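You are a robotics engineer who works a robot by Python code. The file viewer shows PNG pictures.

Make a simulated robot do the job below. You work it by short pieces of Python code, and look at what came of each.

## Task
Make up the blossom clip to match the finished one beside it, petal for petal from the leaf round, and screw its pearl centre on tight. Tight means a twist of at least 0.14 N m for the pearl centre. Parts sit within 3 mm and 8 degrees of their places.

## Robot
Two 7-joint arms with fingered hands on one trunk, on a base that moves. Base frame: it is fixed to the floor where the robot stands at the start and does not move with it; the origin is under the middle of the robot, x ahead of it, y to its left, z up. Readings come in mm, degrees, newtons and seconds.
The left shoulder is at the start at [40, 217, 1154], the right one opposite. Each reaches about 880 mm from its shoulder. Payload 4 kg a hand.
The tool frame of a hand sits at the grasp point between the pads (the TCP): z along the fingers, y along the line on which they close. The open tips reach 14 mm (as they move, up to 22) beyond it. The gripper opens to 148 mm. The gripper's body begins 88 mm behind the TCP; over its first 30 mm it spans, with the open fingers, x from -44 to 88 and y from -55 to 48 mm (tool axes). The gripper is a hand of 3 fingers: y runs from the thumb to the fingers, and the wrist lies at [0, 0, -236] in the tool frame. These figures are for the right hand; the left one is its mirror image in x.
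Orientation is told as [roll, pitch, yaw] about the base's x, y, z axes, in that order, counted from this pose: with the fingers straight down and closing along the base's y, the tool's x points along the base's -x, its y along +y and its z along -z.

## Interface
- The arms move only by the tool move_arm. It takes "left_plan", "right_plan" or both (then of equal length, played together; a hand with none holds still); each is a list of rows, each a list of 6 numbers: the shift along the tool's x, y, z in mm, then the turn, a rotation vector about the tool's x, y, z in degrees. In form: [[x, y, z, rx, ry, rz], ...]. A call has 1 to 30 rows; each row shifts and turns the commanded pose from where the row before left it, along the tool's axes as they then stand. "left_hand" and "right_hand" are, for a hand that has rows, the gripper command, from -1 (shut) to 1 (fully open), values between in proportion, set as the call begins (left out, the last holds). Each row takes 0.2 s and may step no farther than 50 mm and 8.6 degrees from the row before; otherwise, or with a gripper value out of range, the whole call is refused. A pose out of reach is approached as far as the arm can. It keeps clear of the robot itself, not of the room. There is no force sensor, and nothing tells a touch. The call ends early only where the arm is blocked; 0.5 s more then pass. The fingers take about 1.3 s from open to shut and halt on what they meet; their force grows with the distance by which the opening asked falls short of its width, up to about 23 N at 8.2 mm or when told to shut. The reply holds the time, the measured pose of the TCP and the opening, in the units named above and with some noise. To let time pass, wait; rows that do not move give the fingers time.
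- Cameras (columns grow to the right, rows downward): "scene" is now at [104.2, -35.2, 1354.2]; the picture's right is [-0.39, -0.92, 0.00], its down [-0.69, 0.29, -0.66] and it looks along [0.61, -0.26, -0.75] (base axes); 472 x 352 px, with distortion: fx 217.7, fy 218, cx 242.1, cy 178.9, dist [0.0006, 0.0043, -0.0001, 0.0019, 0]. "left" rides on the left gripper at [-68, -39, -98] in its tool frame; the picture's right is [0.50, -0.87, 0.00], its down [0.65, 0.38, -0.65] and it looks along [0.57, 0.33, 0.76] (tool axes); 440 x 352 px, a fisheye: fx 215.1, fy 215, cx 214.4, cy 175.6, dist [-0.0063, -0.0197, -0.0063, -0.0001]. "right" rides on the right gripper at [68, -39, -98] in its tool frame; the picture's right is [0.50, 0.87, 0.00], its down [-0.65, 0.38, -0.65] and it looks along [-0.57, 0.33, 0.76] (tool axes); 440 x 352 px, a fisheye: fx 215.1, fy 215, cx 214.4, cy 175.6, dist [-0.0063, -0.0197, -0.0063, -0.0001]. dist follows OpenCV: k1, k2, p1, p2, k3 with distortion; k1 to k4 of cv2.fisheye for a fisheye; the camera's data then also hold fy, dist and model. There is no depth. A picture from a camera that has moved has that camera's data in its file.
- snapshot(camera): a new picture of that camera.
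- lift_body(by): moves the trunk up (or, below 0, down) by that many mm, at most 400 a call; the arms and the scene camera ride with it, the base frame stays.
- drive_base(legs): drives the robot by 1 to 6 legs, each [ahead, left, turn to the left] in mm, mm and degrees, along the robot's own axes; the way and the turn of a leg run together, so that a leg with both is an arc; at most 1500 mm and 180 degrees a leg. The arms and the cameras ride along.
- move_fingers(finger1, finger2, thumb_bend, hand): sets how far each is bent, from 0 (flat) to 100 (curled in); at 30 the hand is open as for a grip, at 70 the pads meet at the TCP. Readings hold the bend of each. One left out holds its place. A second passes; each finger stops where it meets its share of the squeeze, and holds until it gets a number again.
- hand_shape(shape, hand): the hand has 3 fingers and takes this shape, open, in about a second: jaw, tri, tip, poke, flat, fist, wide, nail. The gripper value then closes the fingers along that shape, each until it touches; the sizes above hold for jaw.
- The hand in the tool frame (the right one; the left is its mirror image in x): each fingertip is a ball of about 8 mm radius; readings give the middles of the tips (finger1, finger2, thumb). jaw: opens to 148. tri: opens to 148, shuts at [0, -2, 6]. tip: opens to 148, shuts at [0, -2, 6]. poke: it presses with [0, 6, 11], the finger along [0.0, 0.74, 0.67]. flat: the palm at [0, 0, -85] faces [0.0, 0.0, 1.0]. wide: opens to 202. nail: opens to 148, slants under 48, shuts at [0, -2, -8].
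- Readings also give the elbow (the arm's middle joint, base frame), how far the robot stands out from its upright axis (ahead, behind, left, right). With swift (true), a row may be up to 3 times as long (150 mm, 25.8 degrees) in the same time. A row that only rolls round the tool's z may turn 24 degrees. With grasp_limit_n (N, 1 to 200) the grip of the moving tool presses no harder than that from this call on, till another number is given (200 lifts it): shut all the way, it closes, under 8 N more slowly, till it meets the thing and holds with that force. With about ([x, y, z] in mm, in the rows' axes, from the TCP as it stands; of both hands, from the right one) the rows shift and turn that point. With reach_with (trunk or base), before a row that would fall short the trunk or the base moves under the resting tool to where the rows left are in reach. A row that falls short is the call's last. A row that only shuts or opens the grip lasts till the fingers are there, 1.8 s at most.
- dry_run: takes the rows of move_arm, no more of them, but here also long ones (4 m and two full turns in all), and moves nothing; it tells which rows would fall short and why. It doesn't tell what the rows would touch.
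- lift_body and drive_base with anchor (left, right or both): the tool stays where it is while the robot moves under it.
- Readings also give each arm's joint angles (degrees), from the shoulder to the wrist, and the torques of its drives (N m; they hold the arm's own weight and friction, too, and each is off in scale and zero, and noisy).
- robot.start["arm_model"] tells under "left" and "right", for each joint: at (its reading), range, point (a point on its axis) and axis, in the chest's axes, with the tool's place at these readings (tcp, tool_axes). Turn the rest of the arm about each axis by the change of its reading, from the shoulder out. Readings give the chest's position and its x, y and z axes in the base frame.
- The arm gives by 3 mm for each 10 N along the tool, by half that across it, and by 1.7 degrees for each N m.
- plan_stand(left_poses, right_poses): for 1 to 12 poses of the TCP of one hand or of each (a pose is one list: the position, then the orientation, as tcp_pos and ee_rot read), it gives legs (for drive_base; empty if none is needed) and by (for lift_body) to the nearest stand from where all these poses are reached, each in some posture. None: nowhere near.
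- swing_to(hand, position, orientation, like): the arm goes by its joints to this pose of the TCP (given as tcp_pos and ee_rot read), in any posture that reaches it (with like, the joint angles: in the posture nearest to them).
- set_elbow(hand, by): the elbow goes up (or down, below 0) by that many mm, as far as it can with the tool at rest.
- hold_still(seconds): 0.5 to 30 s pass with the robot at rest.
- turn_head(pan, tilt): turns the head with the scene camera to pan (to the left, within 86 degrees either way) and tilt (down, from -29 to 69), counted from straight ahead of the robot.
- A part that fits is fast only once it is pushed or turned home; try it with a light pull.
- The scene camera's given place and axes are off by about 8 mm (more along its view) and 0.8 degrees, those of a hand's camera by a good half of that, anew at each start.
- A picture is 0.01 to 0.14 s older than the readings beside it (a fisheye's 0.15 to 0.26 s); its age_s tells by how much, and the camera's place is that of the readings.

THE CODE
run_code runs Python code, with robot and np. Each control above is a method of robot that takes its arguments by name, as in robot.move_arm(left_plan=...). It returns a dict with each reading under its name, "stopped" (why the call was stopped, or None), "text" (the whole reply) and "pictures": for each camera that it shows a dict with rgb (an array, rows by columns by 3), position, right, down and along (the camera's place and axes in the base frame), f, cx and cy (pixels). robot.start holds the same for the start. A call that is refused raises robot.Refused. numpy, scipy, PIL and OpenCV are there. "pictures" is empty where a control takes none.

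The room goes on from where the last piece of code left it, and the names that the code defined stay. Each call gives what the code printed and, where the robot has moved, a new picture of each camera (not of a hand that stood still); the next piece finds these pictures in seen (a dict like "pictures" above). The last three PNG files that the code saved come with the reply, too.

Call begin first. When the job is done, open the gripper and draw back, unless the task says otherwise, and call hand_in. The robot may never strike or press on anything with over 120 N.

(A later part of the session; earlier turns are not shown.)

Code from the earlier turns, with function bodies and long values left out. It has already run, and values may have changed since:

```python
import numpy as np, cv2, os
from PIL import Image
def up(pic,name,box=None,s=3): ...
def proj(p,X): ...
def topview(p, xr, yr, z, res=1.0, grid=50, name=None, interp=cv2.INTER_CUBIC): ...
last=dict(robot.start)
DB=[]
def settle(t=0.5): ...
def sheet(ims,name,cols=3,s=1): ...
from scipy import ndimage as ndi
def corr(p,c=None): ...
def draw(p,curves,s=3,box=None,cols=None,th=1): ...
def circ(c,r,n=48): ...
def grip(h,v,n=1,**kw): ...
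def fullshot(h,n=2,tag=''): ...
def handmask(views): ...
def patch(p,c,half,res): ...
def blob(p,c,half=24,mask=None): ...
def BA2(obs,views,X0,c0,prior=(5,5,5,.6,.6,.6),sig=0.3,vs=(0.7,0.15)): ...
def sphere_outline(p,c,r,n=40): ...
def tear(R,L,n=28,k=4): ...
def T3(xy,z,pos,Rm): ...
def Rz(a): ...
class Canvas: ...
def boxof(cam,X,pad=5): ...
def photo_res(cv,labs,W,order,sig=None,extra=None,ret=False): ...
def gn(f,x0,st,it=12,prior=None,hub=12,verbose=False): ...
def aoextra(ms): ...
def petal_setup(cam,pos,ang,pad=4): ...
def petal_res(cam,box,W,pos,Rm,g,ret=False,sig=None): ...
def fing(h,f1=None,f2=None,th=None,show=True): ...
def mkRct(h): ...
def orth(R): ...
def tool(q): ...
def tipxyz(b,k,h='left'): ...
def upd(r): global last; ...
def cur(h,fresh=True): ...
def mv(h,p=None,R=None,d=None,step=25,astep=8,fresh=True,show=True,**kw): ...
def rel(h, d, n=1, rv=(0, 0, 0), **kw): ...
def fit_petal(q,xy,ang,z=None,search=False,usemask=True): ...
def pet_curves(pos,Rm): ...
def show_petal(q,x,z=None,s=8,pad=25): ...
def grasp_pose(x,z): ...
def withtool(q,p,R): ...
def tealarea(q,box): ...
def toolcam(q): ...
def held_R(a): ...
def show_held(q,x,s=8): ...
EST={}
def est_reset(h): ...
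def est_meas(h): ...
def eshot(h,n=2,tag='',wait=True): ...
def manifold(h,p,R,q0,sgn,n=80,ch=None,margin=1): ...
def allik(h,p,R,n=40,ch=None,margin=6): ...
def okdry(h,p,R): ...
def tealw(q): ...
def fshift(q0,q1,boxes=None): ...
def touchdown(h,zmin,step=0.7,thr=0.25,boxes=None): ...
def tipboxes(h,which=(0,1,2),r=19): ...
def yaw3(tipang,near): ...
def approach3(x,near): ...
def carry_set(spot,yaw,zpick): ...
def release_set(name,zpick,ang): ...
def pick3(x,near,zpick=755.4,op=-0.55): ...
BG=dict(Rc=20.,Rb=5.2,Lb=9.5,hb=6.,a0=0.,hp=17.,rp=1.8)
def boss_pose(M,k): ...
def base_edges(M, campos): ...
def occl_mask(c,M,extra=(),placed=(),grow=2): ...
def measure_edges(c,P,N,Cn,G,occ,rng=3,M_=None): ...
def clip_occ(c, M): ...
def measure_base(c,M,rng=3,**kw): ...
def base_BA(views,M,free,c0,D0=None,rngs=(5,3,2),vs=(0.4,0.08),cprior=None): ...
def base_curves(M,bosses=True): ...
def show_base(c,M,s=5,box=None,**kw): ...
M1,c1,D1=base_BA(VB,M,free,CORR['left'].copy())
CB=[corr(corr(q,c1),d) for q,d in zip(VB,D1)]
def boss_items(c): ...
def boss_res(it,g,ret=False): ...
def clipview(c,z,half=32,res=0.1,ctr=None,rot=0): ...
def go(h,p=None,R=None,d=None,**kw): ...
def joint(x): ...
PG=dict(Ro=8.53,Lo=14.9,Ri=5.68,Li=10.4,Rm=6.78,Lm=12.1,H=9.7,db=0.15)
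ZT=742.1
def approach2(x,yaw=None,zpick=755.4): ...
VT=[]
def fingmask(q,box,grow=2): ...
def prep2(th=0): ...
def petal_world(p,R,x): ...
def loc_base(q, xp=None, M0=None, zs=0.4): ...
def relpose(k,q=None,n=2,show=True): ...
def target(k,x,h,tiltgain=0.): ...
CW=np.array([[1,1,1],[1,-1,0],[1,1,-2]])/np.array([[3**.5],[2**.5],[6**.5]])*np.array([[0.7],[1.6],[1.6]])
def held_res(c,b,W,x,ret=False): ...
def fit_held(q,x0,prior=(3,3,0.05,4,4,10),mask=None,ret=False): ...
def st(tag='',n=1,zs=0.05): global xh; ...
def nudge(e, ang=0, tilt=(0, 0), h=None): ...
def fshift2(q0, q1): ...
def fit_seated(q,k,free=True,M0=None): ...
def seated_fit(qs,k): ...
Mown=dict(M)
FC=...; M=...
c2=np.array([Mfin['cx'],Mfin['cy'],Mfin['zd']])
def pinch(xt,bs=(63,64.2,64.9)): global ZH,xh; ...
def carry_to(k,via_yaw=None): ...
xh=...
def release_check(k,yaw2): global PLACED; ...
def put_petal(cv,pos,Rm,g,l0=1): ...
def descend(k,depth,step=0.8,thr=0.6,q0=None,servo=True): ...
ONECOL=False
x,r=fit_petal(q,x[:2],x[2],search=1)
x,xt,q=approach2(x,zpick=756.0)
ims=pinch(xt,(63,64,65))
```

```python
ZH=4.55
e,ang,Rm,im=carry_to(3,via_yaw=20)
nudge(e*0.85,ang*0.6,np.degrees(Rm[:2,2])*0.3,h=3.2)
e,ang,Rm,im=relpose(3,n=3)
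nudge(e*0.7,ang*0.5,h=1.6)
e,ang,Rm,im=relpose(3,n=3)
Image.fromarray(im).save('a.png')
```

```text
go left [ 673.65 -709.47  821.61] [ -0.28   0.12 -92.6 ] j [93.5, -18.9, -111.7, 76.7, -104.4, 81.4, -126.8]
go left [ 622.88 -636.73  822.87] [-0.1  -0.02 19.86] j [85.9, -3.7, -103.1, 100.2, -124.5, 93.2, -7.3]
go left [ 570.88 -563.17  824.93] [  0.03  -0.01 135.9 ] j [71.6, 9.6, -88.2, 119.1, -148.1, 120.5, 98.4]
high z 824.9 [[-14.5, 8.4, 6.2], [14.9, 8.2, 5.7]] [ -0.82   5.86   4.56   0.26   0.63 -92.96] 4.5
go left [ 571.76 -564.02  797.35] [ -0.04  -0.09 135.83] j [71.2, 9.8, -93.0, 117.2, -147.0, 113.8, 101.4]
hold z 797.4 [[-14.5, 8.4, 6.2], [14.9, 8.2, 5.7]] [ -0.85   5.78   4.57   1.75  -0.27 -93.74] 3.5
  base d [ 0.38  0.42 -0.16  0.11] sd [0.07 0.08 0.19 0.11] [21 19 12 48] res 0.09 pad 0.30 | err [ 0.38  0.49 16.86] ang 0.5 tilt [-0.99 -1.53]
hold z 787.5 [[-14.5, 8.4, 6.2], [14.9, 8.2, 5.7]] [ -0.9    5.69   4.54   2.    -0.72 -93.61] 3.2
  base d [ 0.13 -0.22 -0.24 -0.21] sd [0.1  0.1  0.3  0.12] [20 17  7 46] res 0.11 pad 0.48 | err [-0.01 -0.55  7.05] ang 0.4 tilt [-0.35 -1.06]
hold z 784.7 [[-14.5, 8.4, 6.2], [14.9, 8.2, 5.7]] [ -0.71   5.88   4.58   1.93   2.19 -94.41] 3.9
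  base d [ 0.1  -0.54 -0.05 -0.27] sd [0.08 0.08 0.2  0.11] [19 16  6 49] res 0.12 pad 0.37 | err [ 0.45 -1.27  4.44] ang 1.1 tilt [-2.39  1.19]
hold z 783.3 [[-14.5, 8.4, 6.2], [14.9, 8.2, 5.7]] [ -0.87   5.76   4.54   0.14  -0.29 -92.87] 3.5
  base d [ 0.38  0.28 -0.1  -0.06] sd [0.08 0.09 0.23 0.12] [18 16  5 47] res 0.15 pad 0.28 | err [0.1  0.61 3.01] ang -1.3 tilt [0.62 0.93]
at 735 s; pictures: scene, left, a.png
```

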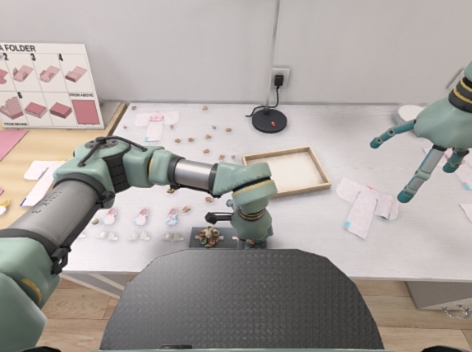

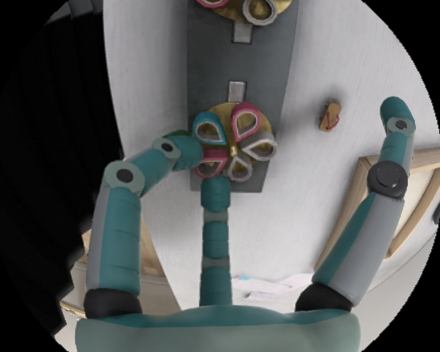

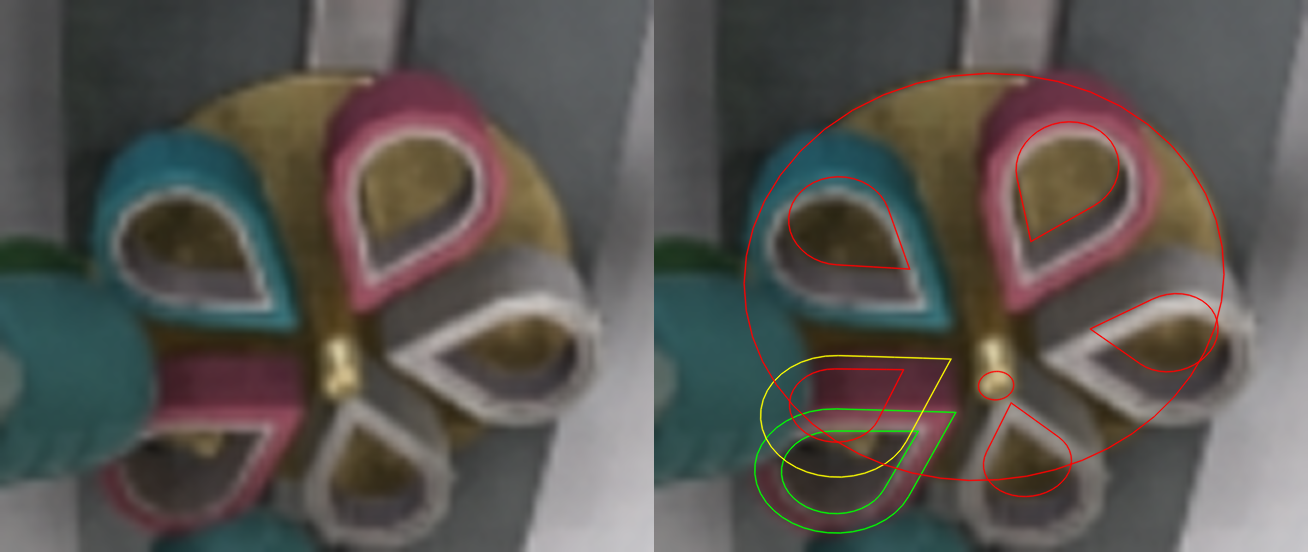

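```python
XF=np.array([-0.85,5.79,4.55,0.8,0,-93.3])
def relfix(k,n=2):
    global xh
    q=st('hold',n); keep=xh; xh=(XF.copy(),0); out=relpose(k,q); xh=keep; return out
e,ang,Rm,im=relfix(3)
for h in (1.8,1.0):
    nudge(e*0.6,ang*0.5,h=h-0.4*e[2]); e,ang,Rm,im=relfix(3)
q0=DB[-1]
for it in range(9):
    if e[2]>0.3 and np.hypot(*e[:2])>0.35: nudge(np.r_[e[:2]*0.5,0])
    else: go('left',d=[0,0,-0.8],show=False)
    e,ang,Rm,im=relfix(3); s=fshift2(q0,DB[-1]); print('    shift',s)
    if np.abs(s).max()>0.6 or np.hypot(*(xh[0][:2]-XF[:2]))>0.9 or e[2]<-2.5: break
Image.fromarray(im).save('a.png')
```

```text
hold z 783.3 [[-14.5, 8.4, 6.2], [14.9, 8.2, 5.7]] [ -0.79   5.73   4.57   0.02  -0.85 -93.12] 3.4
  base d [ 0.22  0.23 -0.14  0.1 ] sd [0.09 0.09 0.26 0.13] [20 16  3 47] res 0.12 pad 0.24 | err [0.   0.61 2.95] ang -1.0 tilt [-0.06  0.67]
hold z 782.2 [[-14.5, 8.4, 6.2], [14.9, 8.2, 5.7]] [ -0.8    5.74   4.55  -0.2   -0.45 -92.95] 3.5
  base d [ 0.39  0.35  0.   -0.23] sd [0.08 0.08 0.2  0.11] [17 16  6 49] res 0.08 pad 0.43 | err [0.29 0.36 1.98] ang -0.2 tilt [-0.07  0.73]
hold z 781.2 [[-14.5, 8.4, 6.2], [14.9, 8.2, 5.7]] [ -0.54   5.65   4.55   4.76  -0.97 -93.6 ] 3.4
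  base d [-0.4  -0.3  -0.08  0.16] sd [0.09 0.08 0.21 0.14] [19 17  2 49] res 0.11 pad 0.35 | err [-0.7  -0.45  0.96] ang -0.5 tilt [-0.07  0.66]
hold z 781.2 [[-14.5, 8.4, 6.2], [14.9, 8.2, 5.7]] [ -0.63   5.69   4.53   4.09  -0.83 -94.3 ] 3.7
  base d [-0.21 -0.17  0.03  0.11] sd [0.09 0.08 0.19 0.15] [19 16  2 49] res 0.13 pad 0.18 | err [-0.14 -0.06  0.99] ang -0.5 tilt [-0.05  0.68]
    shift [-0.14 -0.09 -0.  ]
hold z 780.2 [[-14.5, 8.4, 6.2], [14.9, 8.2, 5.7]] [ -0.77   5.5    4.56   1.84  -0.67 -93.41] 3.5
  base d [-0.57  0.5  -0.1   0.45] sd [0.1  0.08 0.21 0.18] [20 16  0 47] res 0.14 pad 0.22 | err [-0.72  0.69 -0.05] ang -0.9 tilt [0.07 0.75]
    shift [-0.15 -0.05  0.01]
hold z 779.3 [[-14.5, 8.4, 6.2], [14.9, 8.2, 5.7]] [ -0.8    5.54   4.55   1.41   0.47 -92.97] 3.7
  base d [-0.87  0.84 -0.08  0.58] sd [0.1  0.08 0.22 0.18] [18 16  0 48] res 0.14 pad 0.25 | err [-1.02  0.96 -0.91] ang -1.0 tilt [0.03 0.72]
    shift [-0.14 -0.07 -0.02]
hold z 778.6 [[-14.5, 8.4, 6.2], [14.9, 8.2, 5.7]] [ -0.73   5.61   4.55   0.99   0.33 -92.97] 3.6
  base d [-0.65  0.69 -0.04  0.46] sd [0.1  0.08 0.2  0.18] [18 16  0 48] res 0.09 pad 0.16 | err [-0.74  0.73 -1.64] ang -0.9 tilt [0.01 0.7 ]
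    shift [-0.12 -0.    0.02]
hold z 777.6 [[-14.5, 8.4, 6.2], [14.9, 8.2, 5.7]] [ -0.66   5.65   4.59   0.61   3.33 -91.71] 4.2
  base d [-0.72  0.89 -0.01  0.4 ] sd [0.1  0.08 0.19 0.17] [18 16  0 50] res 0.10 pad 0.16 | err [-0.82  0.94 -2.58] ang -0.8 tilt [0.01 0.72]
    shift [-0.1  -0.04  0.02]
at 742 s; pictures: scene, left, a.png
```

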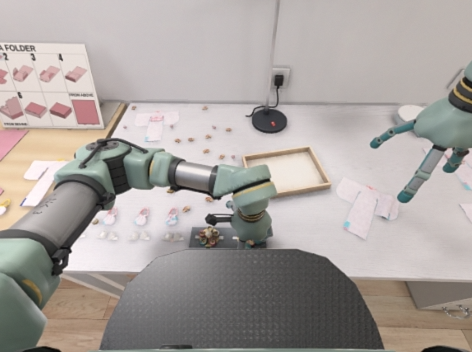

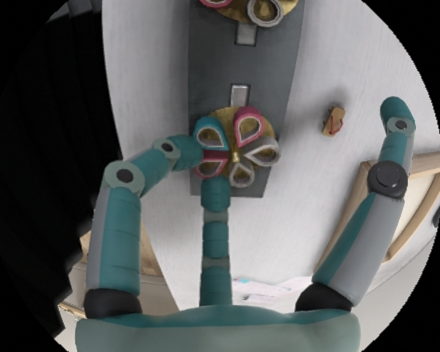

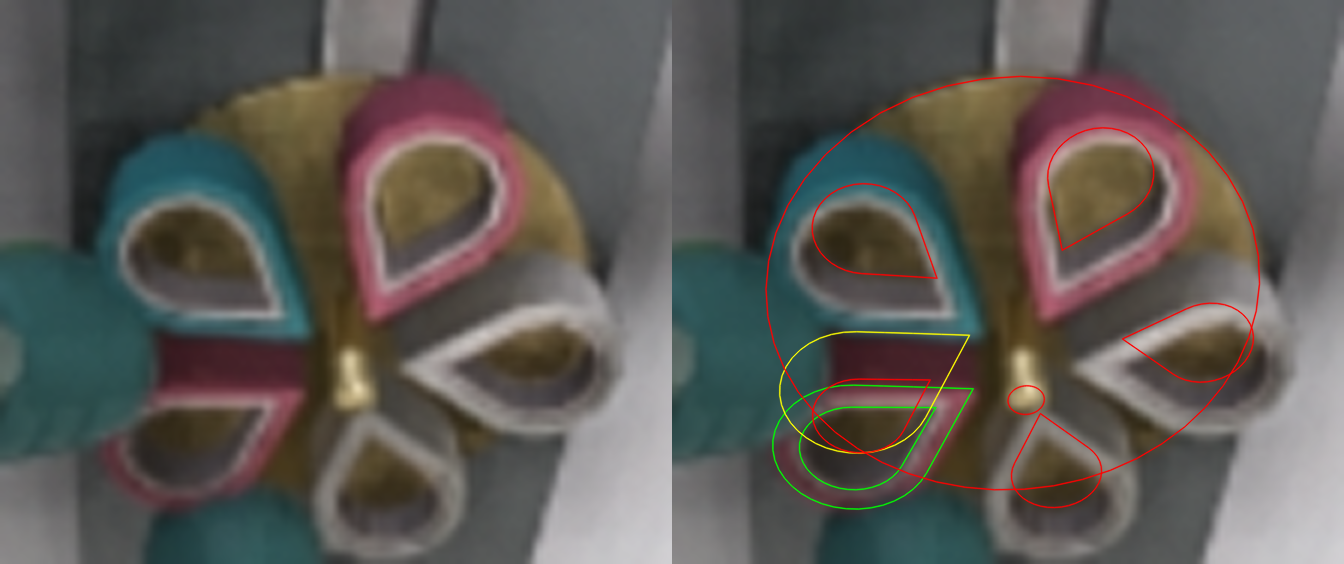

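```python
go('left',d=[0,0,-0.5],show=False)
for b in (63,61.5): fing('left',b,b,show=False)
go('left',d=[0,0,25],step=4); PLACED=[0,1,2,3,4]
upd(robot.hand_shape(shape='tri',hand='left')); grip('left',0.35)
def check_all(yaws=(175,110,40,-30,-100),z=803):
    global ONECOL
    qs=[]
    for yw in yaws:
        go('left',[581,-552,z],[0,0,yw],show=False); qs.append(eshot('left',2))
    res={}
    for k in (2,1,0,4,3):
        az=M['th']+72*k; ONECOL=k in (0,4)
        o=np.argsort([abs((yw-30-az+180)%360-180) for yw in yaws])[:3]
        res[k]=seated_fit([qs[i] for i in o],k)[0]
    ONECOL=False
    sheet([q['rgb'][80:200,150:280] for q in qs],'b.png',3,4.5)
    return qs,res
QA,res=check_all()
```

```text
go left [ 571.91 -563.63  801.98] [  1.31   0.55 135.24] j [71.0, 10.7, -91.9, 117.8, -145.9, 113.0, 100.6]
  d [0.04 0.72 0.01 0.34]
  d [ 0.56  1.05 -0.05  0.27]
  d [0.03 0.8  0.   0.44]
petal 2 offset/top height [-0.13 -0.22 10.49] tilt,turn [-1.3   0.3   0.39] res 4.9 [0.02 0.02 0.03]
  d [0.03 0.8  0.   0.44]
  d [0.04 0.72 0.01 0.34]
  d [-0.18  0.59 -0.07  0.08]
petal 1 offset/top height [-0.06  0.2  10.58] tilt,turn [-0.35 -0.2  -0.9 ] res 4.0 [0.02 0.02 0.03]
  d [-0.18  0.59 -0.07  0.08]
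  d [0.03 0.8  0.   0.44]
  d [0.18 0.95 0.02 0.31]
petal 0 offset/top height [-0.12  0.09 10.61] tilt,turn [-0.46  0.26  1.34] res 6.0 [0.02 0.02 0.03]
  d [0.18 0.95 0.02 0.31]
  d [-0.18  0.59 -0.07  0.08]
  d [ 0.56  1.05 -0.05  0.27]
petal 4 offset/top height [-0.01  0.07 10.56] tilt,turn [ 0.26 -0.27  0.28] res 5.9 [0.02 0.02 0.03]
  d [ 0.56  1.05 -0.05  0.27]
  d [0.18 0.95 0.02 0.31]
  d [0.04 0.72 0.01 0.34]
petal 3 offset/top height [-0.1  -0.22 10.49] tilt,turn [-0.43 -0.29  0.61] res 4.4 [0.02 0.02 0.04]
at 762 s; pictures: scene, left, b.png
```

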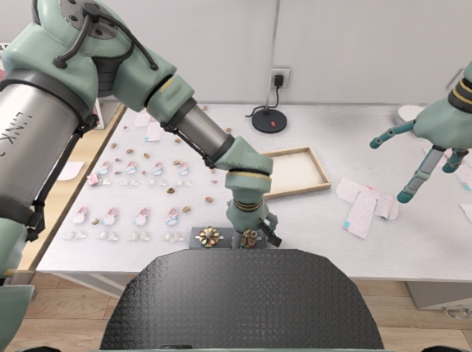

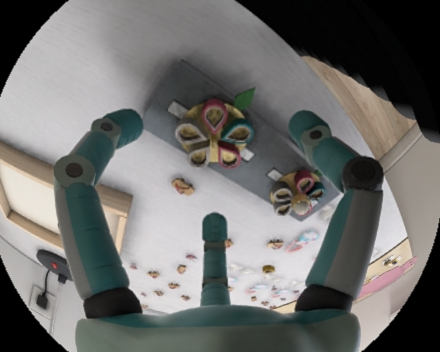

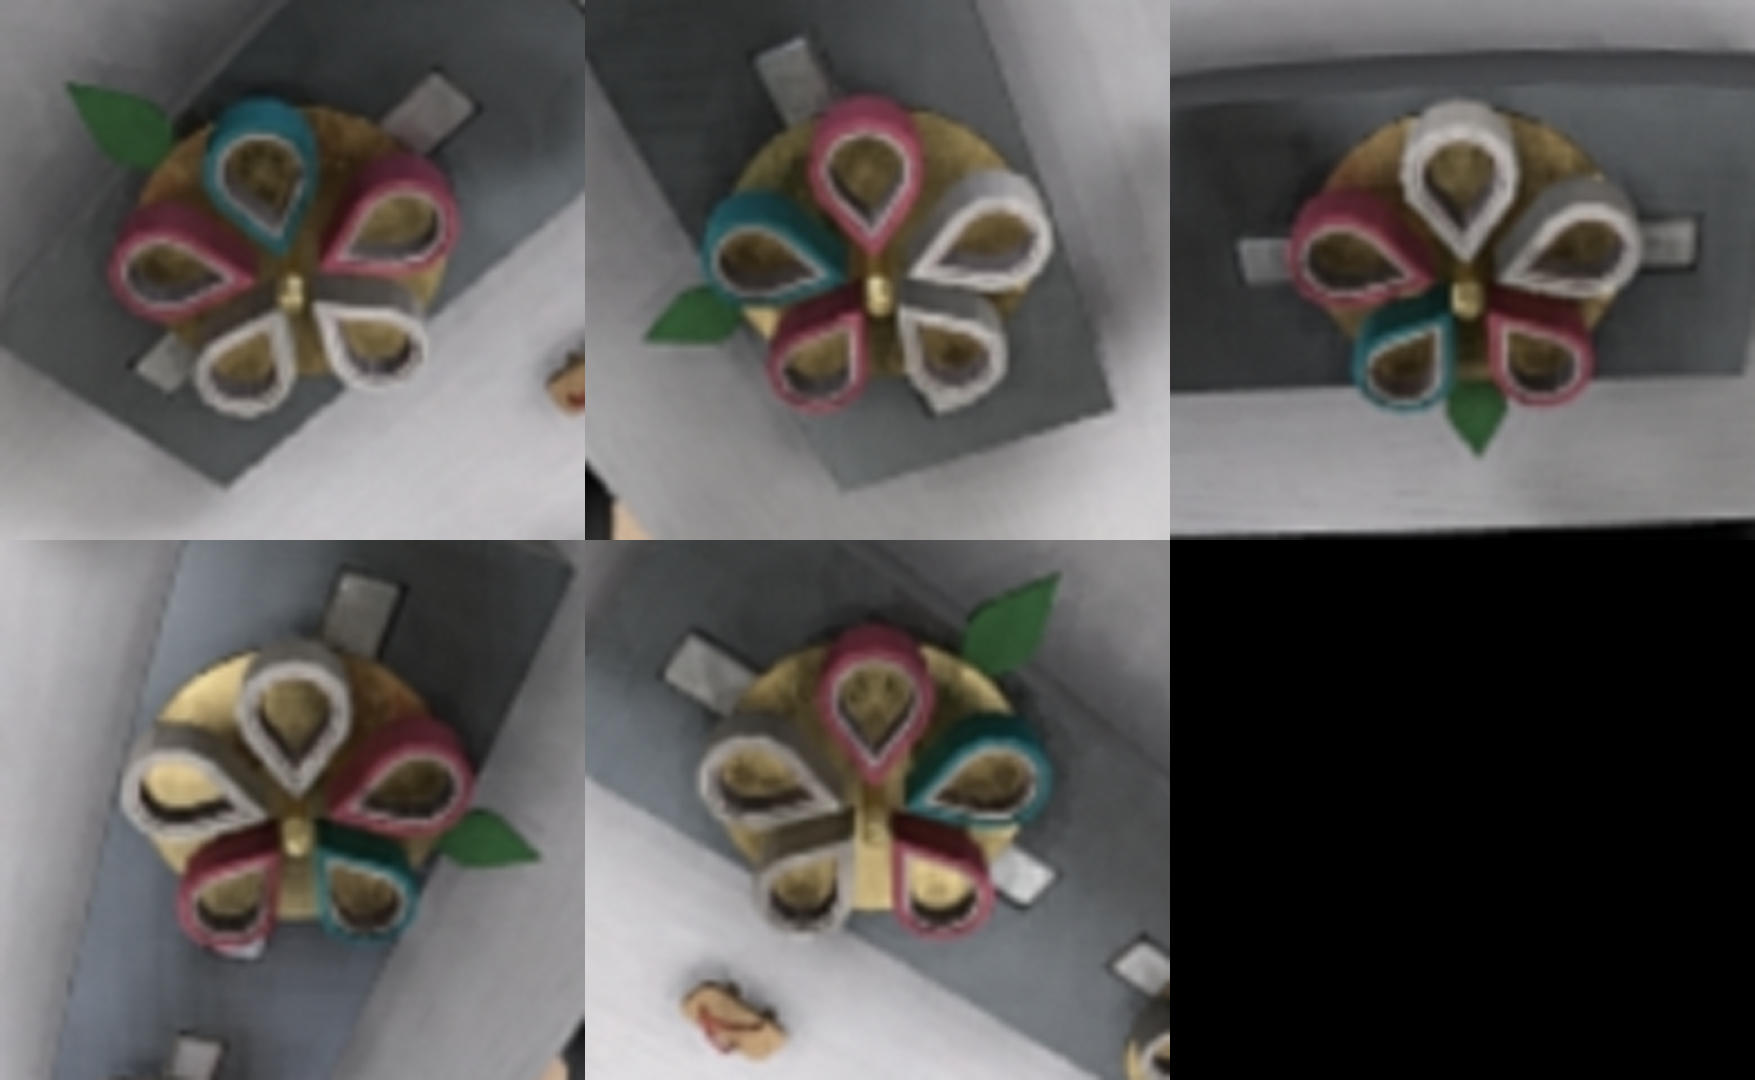

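```python
M['cx']-=0.12; M['cy']-=0.8; M['th']+=0.3
def postview(c,Mx):
    cc=np.array([Mx['cx'],Mx['cy'],Mx['zd']]); a=c['position']-cc; a[2]=0; a/=np.linalg.norm(a); s=np.cross([0,0,1],a)
    u=np.arange(-6,6,0.04); v=np.arange(26,-4,-0.04); Uu,Vv=np.meshgrid(u,v)
    uv=proj(c,cc+Uu[...,None]*s+Vv[...,None]*[0,0,1.]).astype(np.float32)
    im=cv2.remap(c['rgb'],uv[...,0],uv[...,1],cv2.INTER_CUBIC); im=np.clip(im*1.5,0,255).astype(np.uint8)
    for z in range(0,26,2): r=int((26-z)/0.04); cv2.line(im,(0,r),(20,r),(255,0,0),1); cv2.putText(im,str(z),(22,r+4),0,0.45,(255,0,0),1)
    for x in (-2,0,2): cv2.line(im,(int((6+x)/0.04),0),(int((6+x)/0.04),25),(0,0,255),1)
    return im
sheet([postview(CB[i],Mown if False else M1) for i in (0,1,5,6,7,8)],'a.png',6)
go('left',d=[0,0,40]); go('left',[560,-300,840],[0,0,-10]); go('left',[525,-99,815],[0,0,60])
VP=[]
for yw in (60,150,0):
    go('left',[525,-99,785],[0,0,yw]); VP.append(eshot('left',3,'pearl'))
ims=[]
for q in VP:
    c=corr(q); c0=np.array([524.5,-99.3,ZT])
    ims.append(draw(c,[circ(c0,8.7),circ(c0+[0,0,8],8.7),sphere_outline(c,c0+[0,0,11],7.3)],9,boxof(c,circ(c0+[0,0,8],18),0),cols=[(255,0,0),(0,255,0),(0,0,255)]))
sheet(ims,'b.png',3)
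```

```text
go left [ 580.51 -551.63  843.33] [ -0.11  -0.04 -99.84] j [108.5, 1.5, -124.1, 119.1, -105.0, 61.1, -109.0]
go left [ 560.84 -299.81  840.14] [  0.12  -0.15 -10.18] j [105.9, 47.4, -126.7, 127.2, -118.0, 75.2, -57.6]
go left [525.16 -99.06 815.64] [-0.16  0.   60.08] j [99.4, 73.7, -120.5, 108.5, -117.7, 81.0, -32.3]
go left [524.98 -98.76 784.52] [ 0.13 -0.15 60.03] j [94.6, 71.6, -121.5, 106.3, -118.1, 75.0, -29.2]
go left [525.21 -99.11 784.79] [  0.18   0.05 149.94] j [89.2, 72.9, -113.4, 106.3, -119.5, 78.8, 58.1]
go left [524.69 -99.05 784.58] [0.01 0.1  0.06] j [96.6, 71.5, -123.6, 106.4, -117.0, 74.7, -89.3]
at 779 s; pictures: scene, left, a.png, b.png
```

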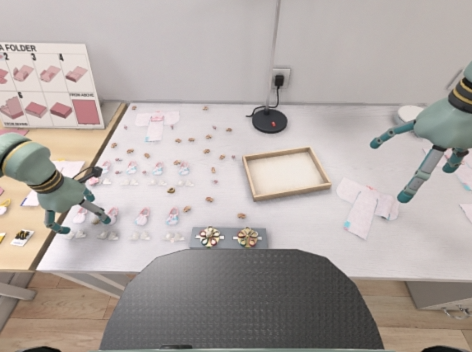

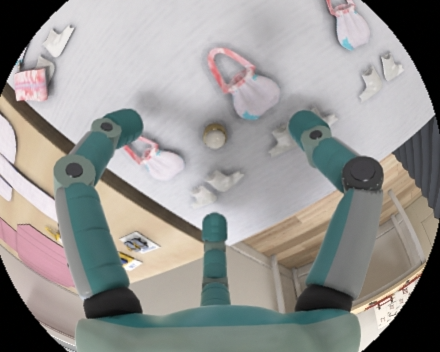

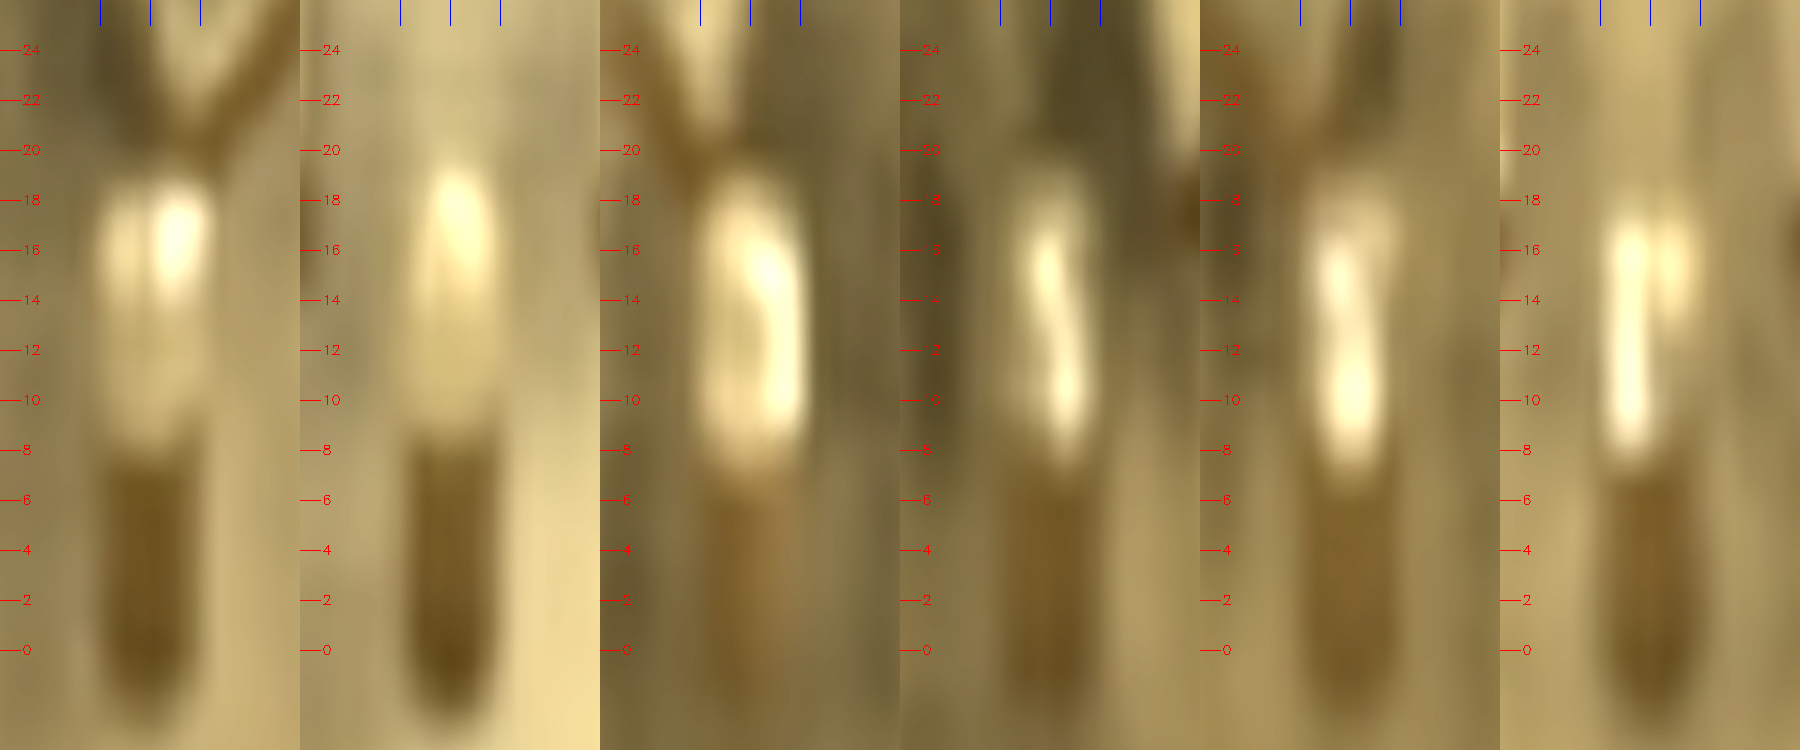

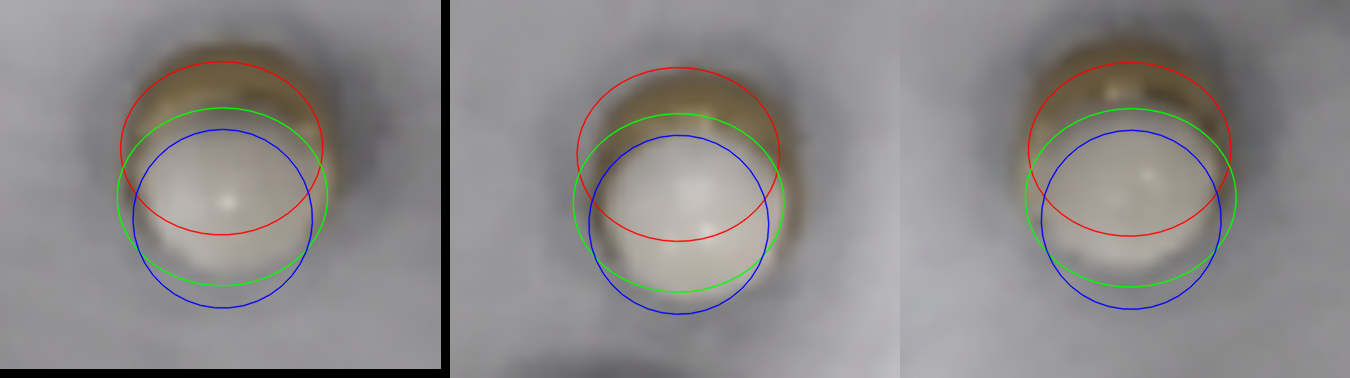

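```python
BG.update(hp=15.8,rp=2.0)
NG=dict(Rn=8.7,Hn=8.,Rp=7.3,hc=10.)
tt=np.linspace(0,2*np.pi,40,endpoint=False); UC=np.c_[np.cos(tt),np.sin(tt)]
def put_nut(cv,pos,Rm,g):
    # pos: centre of the underside; Rm z is up
    cv.put(1,np.r_[T3(UC*g['Rn'],0,pos,Rm),T3(UC*g['Rn'],g['Hn'],pos,Rm)],True); cv.put(2,T3(UC*g['Rn'],g['Hn'],pos,Rm))
    so=sphere_outline(cv.cam,pos+Rm[:,2]*g['hc'],g['Rp']); up_=(so-pos)@Rm[:,2]>g['Hn']
    rb=np.sqrt(max(g['Rp']**2-(g['hc']-g['Hn'])**2,1))
    cv.put(3,np.r_[so[up_],T3(UC*rb,g['Hn'],pos,Rm)],True)
def nut_setup(c,pos,Rm=np.eye(3),pad=3):
    X=np.r_[T3(UC*NG['Rn'],0,pos,Rm),T3(UC*NG['Rn'],NG['Hn'],pos,Rm),sphere_outline(c,pos+Rm[:,2]*NG['hc'],NG['Rp'])]
    b=boxof(c,X,pad+3); cv=Canvas(c,b); cv.put(1,X,True); return b,ndi.binary_dilation(cv.masks([1],0.5)[0]>0.3,iterations=pad)
def nut_res(c,b,W,pos,Rm,g,ret=False):
    cv=Canvas(c,b); put_nut(cv,pos,Rm,g); v,u=np.mgrid[0:cv.h,0:cv.w]; an=np.arctan2(v-cv.h/2,u-cv.w/2)
    ex=lambda ms:aoextra(ms)+[ms[0]*f(j*an) for j in (2,3,4,5,6) for f in (np.cos,np.sin)]+[ms[2]*f(j*an) for j in (2,3) for f in (np.cos,np.sin)]
    r=photo_res(cv,[0,1,2,3],W,[1,2,1,2],extra=ex,ret=ret)
    return np.clip(np.concatenate([r[1],r[0]*W[...,None]],0),0,255).astype(np.uint8) if ret else (r.reshape(-1,3)@CW.T).ravel()
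CPs=[corr(q) for q in VP]+[corr(q) for q in VT]
p0=np.array([525.3,-100.3,ZT]); su=[nut_setup(c,p0,pad=4) for c in CPs]; kn=list(NG)
def f(x,ret=False):
    o=[nut_res(c,b,W,np.r_[x[4+2*i:6+2*i],ZT],np.eye(3),dict(zip(kn,x[:4])),ret) for i,(c,(b,W)) in enumerate(zip(CPs,su))]
    return o if ret else np.concatenate(o)
x0=np.r_[[NG[k] for k in kn],np.tile(p0[:2],6)]
x,r,sd=gn(f,x0,[.15,.3,.15,.3]+[.2]*12,it=15,hub=8); print(dict(zip(kn,x[:4].round(2))),r); print(x[4:].reshape(-1,2))
NG=dict(zip(kn,x[:4])); PN=x[4:10].reshape(-1,2).mean(0); ims=f(x,True)
su2=[nut_setup(c,c2+[0,0,10.6],pad=2) for c in FC]
f2=lambda x:np.concatenate([nut_res(c,b,W,c2+x,np.eye(3),NG) for c,(b,W) in zip(FC,su2)])
xf,r,sd=gn(f2,[0,0,11.],[.2,.2,.3],hub=8); print('finished nut',xf,r)
sheet(ims[:4]+[nut_res(c,b,W,c2+xf,np.eye(3),NG,True) for c,(b,W) in zip(FC[:2],su2)],'a.png',6,7)
```

```text
{'Rn': np.float64(8.69), 'Hn': np.float64(7.32), 'Rp': np.float64(7.38), 'hc': np.float64(8.51)} 3.308495094114262
[[526.28 -99.24]
 [526.   -99.09]
 [526.32 -99.95]
 [526.75 -99.97]
 [526.19 -99.86]
 [525.54 -99.82]]
finished nut [ 0.04  0.01 12.03] 6.04401369255719
at 779 s; pictures: a.png
```

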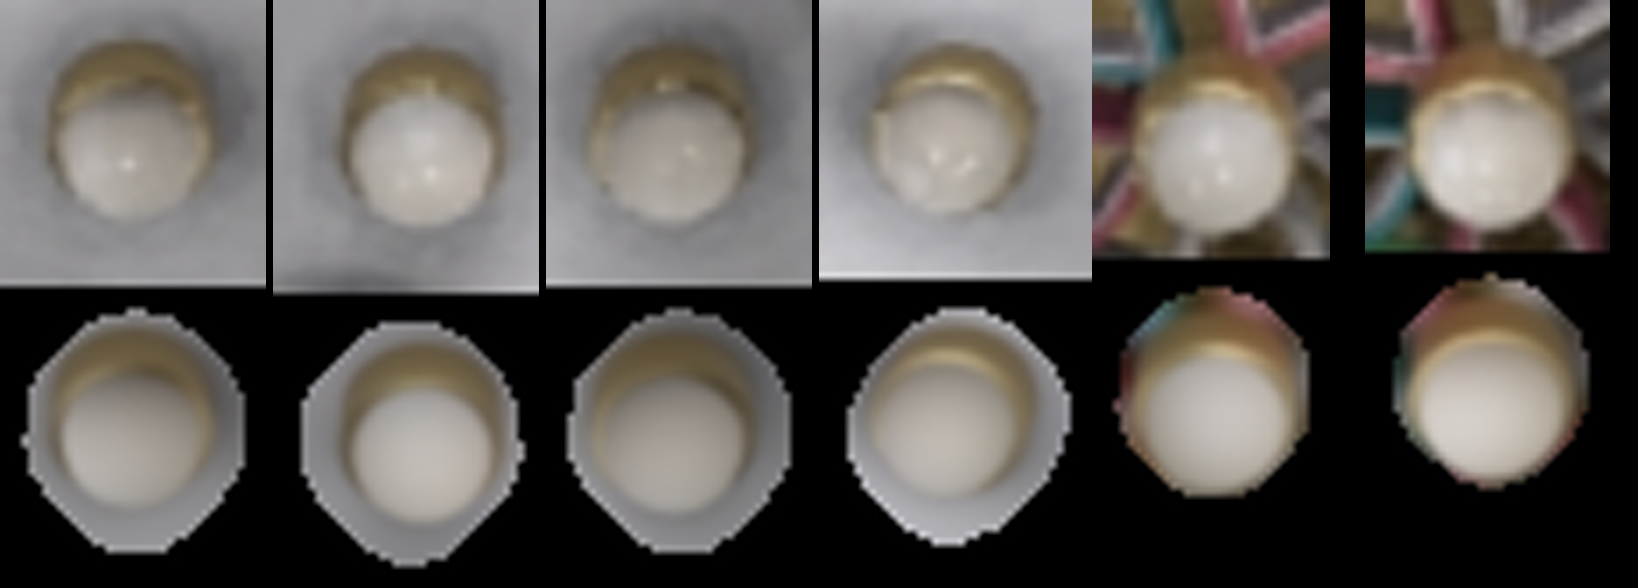

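```python
print(PN)
ims=[]
for q in VP[:2]:
    im=topview(corr(q),(PN[0]-55,PN[0]+55),(PN[1]-55,PN[1]+55),747,0.2,20)
    for az in (10,130,250):
        cv2.circle(im,(int(275-22*np.sin(np.radians(az))/0.2),int(275-22*np.cos(np.radians(az))/0.2)),45,(0,160,0),1)
    ims.append(im)
sheet(ims,'a.png',2)
```

```text
[526.2  -99.43]
at 779 s; pictures: a.png
```

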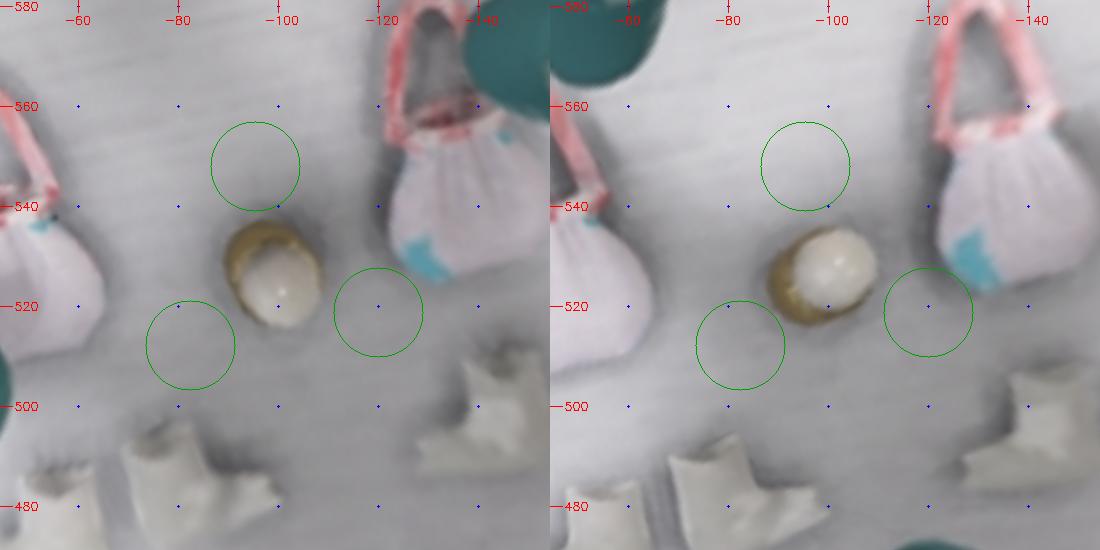

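```python
def fit_nut_table(q,xy):
    c=corr(q); x=np.array(xy,float)
    for k in range(2):
        b,W=nut_setup(c,np.r_[x,ZT-0.3]); W=W&~fingmask(q,b,2)
        x,r,sd=gn(lambda x:nut_res(c,b,W,np.r_[x,ZT-0.3],np.eye(3),NG),x+0.05,[.2,.2],hub=8)
    return x,r
go('left',np.r_[PN,790],[0,0,90]); grip('left',-0.62)
xn=PN.copy()
for z in (775,763,755.7):
    go('left',np.r_[xn,z],[0,0,90],step=5); q=eshot('left'); xn,r=fit_nut_table(q,xn); p,R,_=EST['left']; xt=R.T@(np.r_[xn,ZT-0.3]-p); print(xn,r,xt,last['left_fingertips'])
qa=q
grip('left',-1,grasp_limit_n=7); settle(1.0); print(last['left_gripper_width'],last['left_fingertips'])
q0=eshot('left',2)
go('left',d=[0,0,16],step=4); q=eshot('left',3); print(last['left_gripper_width'],last['left_fingertips'])
sheet([i['rgb'][120:220,160:270] for i in (qa,q0,q)],'a.png',3,5.5)
```

```text
go left [526.17 -99.09 790.62] [-0.02  0.2  90.16] j [89.8, 72.8, -114.0, 106.2, -119.3, 78.7, -1.5]
go left [525.97 -99.36 774.75] [ 0.15 -0.16 90.03] j [87.6, 71.8, -114.3, 105.3, -120.0, 76.5, -0.1]
[526.07 -99.63] 3.735528439840076 [ 0.37 -0.19 32.95] [[-19.4, 10.9, 6.5], [18.3, 10.9, 6.2], [0.6, -21.8, 6.3]]
go left [526.2  -99.59 763.03] [-0.15 -0.2  90.06] j [85.7, 71.3, -114.2, 104.7, -120.4, 74.0, 1.2]
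[526.03 -99.42] 3.529489977978951 [-0.09  0.23 21.23] [[-19.4, 10.9, 6.5], [18.3, 10.9, 6.2], [0.6, -21.8, 6.3]]
go left [526.14 -99.26 755.91] [ 0.08  0.23 89.8 ] j [84.7, 70.9, -114.1, 103.4, -119.3, 73.0, 0.1]
[526.65 -98.65] 4.31369355108804 [-0.67 -0.52 14.11] [[-19.4, 10.9, 6.5], [18.3, 10.9, 6.2], [0.6, -21.8, 6.3]]
12.1 [[-10.0, 6.2, 5.2], [10.3, 6.3, 4.9], [0.1, -13.1, 5.0]]
go left [526.19 -99.39 771.67] [ 0.07  0.36 89.67] j [86.7, 71.8, -113.7, 104.8, -119.4, 75.8, -1.0]
0.0 [[-5.7, 4.3, 5.1], [5.8, 3.3, 6.4], [-0.5, -7.6, 5.8]]
at 792 s; pictures: scene, left, a.png
```

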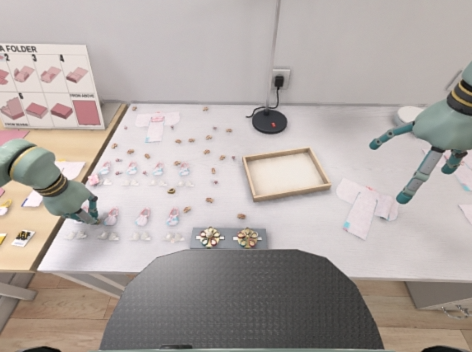

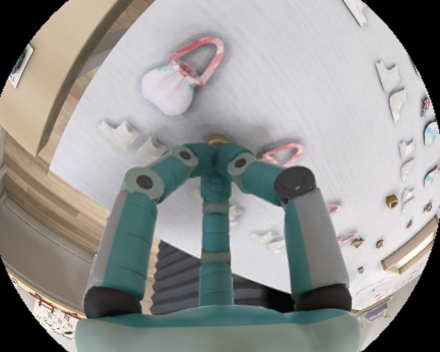

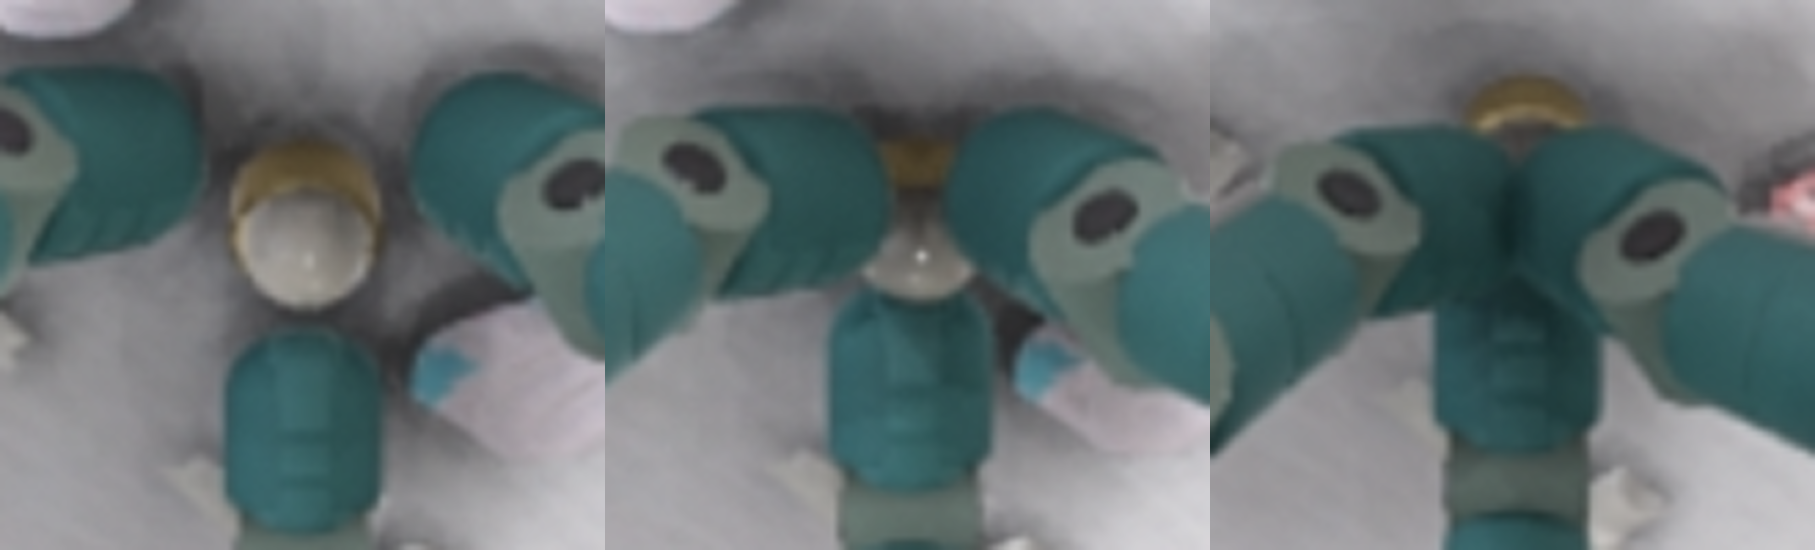

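```python
go('left',d=[0,0,15]); grip('left',-0.62); q=eshot('left'); xn,r=fit_nut_table(q,xn); print(xn,r)
a=q['rgb'][100:220,150:280]
upd(robot.hand_shape(shape='nail',hand='left')); grip('left',-0.62); settle(0.5); print(last['left_fingertips'],last['left_gripper_width'])
q=eshot('left'); sheet([a,q['rgb'][100:220,150:280]],'a.png',2,5)
```

```text
go left [526.01 -99.35 786.8 ] [ 0.06  0.33 89.62] j [88.6, 72.7, -113.2, 105.9, -119.5, 78.4, -2.2]
[ 527.7  -100.69] 3.620666022048319
[[-19.4, 11.5, -8.8], [18.7, 11.6, -7.5], [-0.3, -21.8, -7.7]] 28.3
at 799 s; pictures: scene, left, a.png
```

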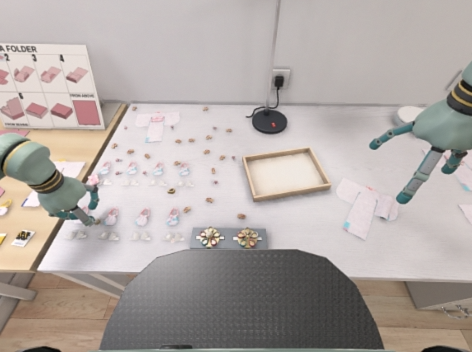

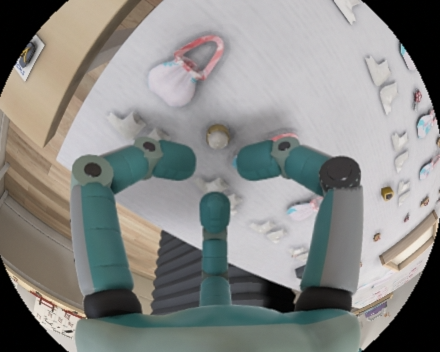

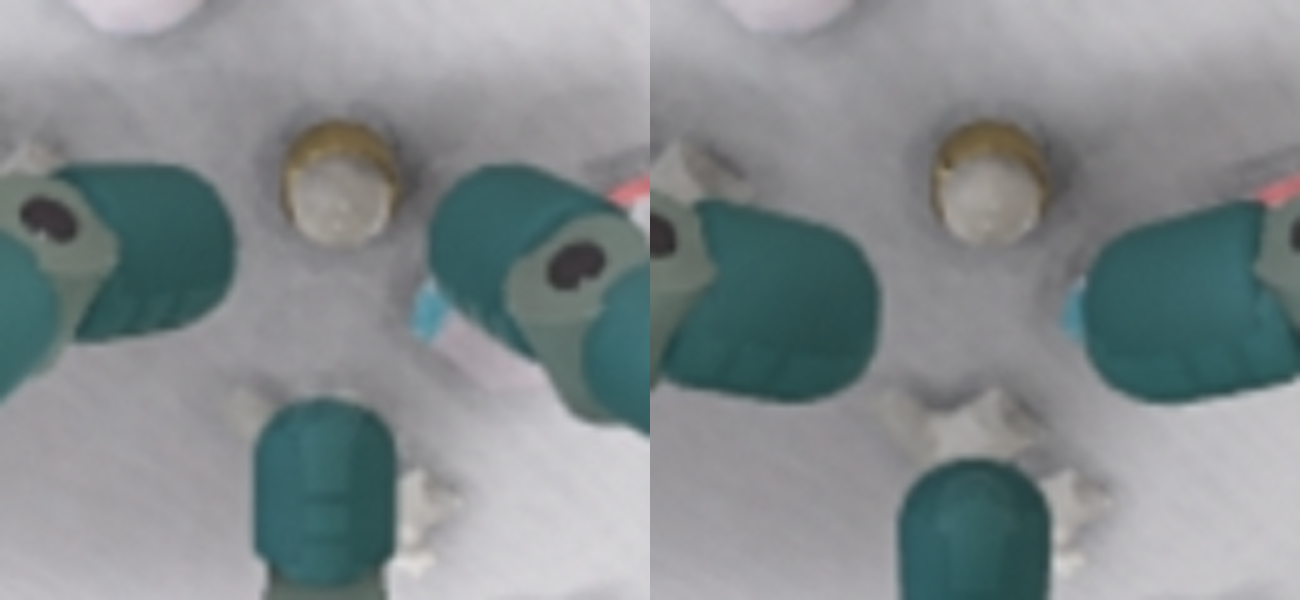

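```python
for z in (770,756,749):
    go('left',np.r_[xn,z],[0,0,85],step=5); q=eshot('left'); xn,r=fit_nut_table(q,xn); p,R,_=EST['left']; xt=R.T@(np.r_[xn,ZT-0.3]-p); print(xn,r,xt)
hit,q=touchdown('left',740,step=0.8,thr=0.25,boxes=[(160,135,200,185),(195,188,236,225),(232,135,275,185)])
print(hit,last['left_fingertips'])
up(q,'a.png',(120,100,320,240),5)
```

```text
go left [ 527.72 -100.89  769.76] [-0.1  -0.02 85.07] j [86.4, 71.5, -113.7, 105.0, -120.1, 75.5, -4.5]
[ 527.4  -100.77] 3.4429893467700734 [-0.08  0.37 27.96]
go left [ 527.66 -100.7   756.09] [-0.02  0.04 85.08] j [84.3, 70.8, -113.6, 103.8, -120.1, 73.3, -3.7]
[ 528.08 -100.36] 3.89221971545861 [-0.38 -0.39 14.29]
go left [ 528.13 -100.47  748.96] [-0.02 -0.05 85.05] j [83.2, 70.1, -113.6, 103.0, -120.1, 72.0, -3.2]
[ 527.18 -100.15] 4.1081313433533415 [-0.22  0.97  7.16]
z 748.22 fk 749.98 [-0.03  0.    0.01  0.02 -0.01  0.07] [7.62, 0.6, 8.52, -2.3, 0.02, 0.01, -0.22]
z 747.47 fk 749.30 [-0.04 -0.03  0.03 -0.03  0.04  0.1 ] [8.27, 0.22, 8.55, -2.02, 0.01, 0.1, -0.09]
z 746.53 fk 748.05 [ 0.02 -0.02  0.03 -0.04  0.06  0.11] [8.51, 0.95, 8.13, -1.67, 0.02, 0.08, -0.21]
z 745.83 fk 748.00 [-0.01 -0.03  0.03 -0.03  0.07  0.2 ] [7.87, 0.23, 8.52, -1.82, -0.05, 0.03, -0.13]
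z 744.93 fk 746.69 [ 0.06  0.    0.03 -0.1   0.13  0.17] [8.69, -0.01, 8.35, -1.89, 0.05, 0.18, -0.14]
z 744.26 fk 746.28 [ 0.11  0.02 -0.   -0.05  0.15  0.14] [8.2, 0.56, 8.49, -1.73, 0.01, 0.14, -0.1]
z 743.37 fk 744.97 [0.04 0.07 0.02 0.13 0.14 0.13] [8.01, 0.26, 8.66, -1.36, 0.07, 0.1, -0.18]
z 742.62 fk 744.30 [0.05 0.08 0.02 0.25 0.17 0.15] [8.58, 0.87, 8.35, -2.3, -0.05, 0.15, -0.15]
z 741.99 fk 744.30 [0.03 0.07 0.   0.25 0.15 0.16] [8.49, -0.3, 8.41, -1.9, 0.06, 0.04, -0.19]
True [[-19.4, 11.5, -8.8], [18.7, 11.6, -7.5], [-0.3, -21.8, -7.7]]
at 813 s; pictures: scene, left, a.png
```

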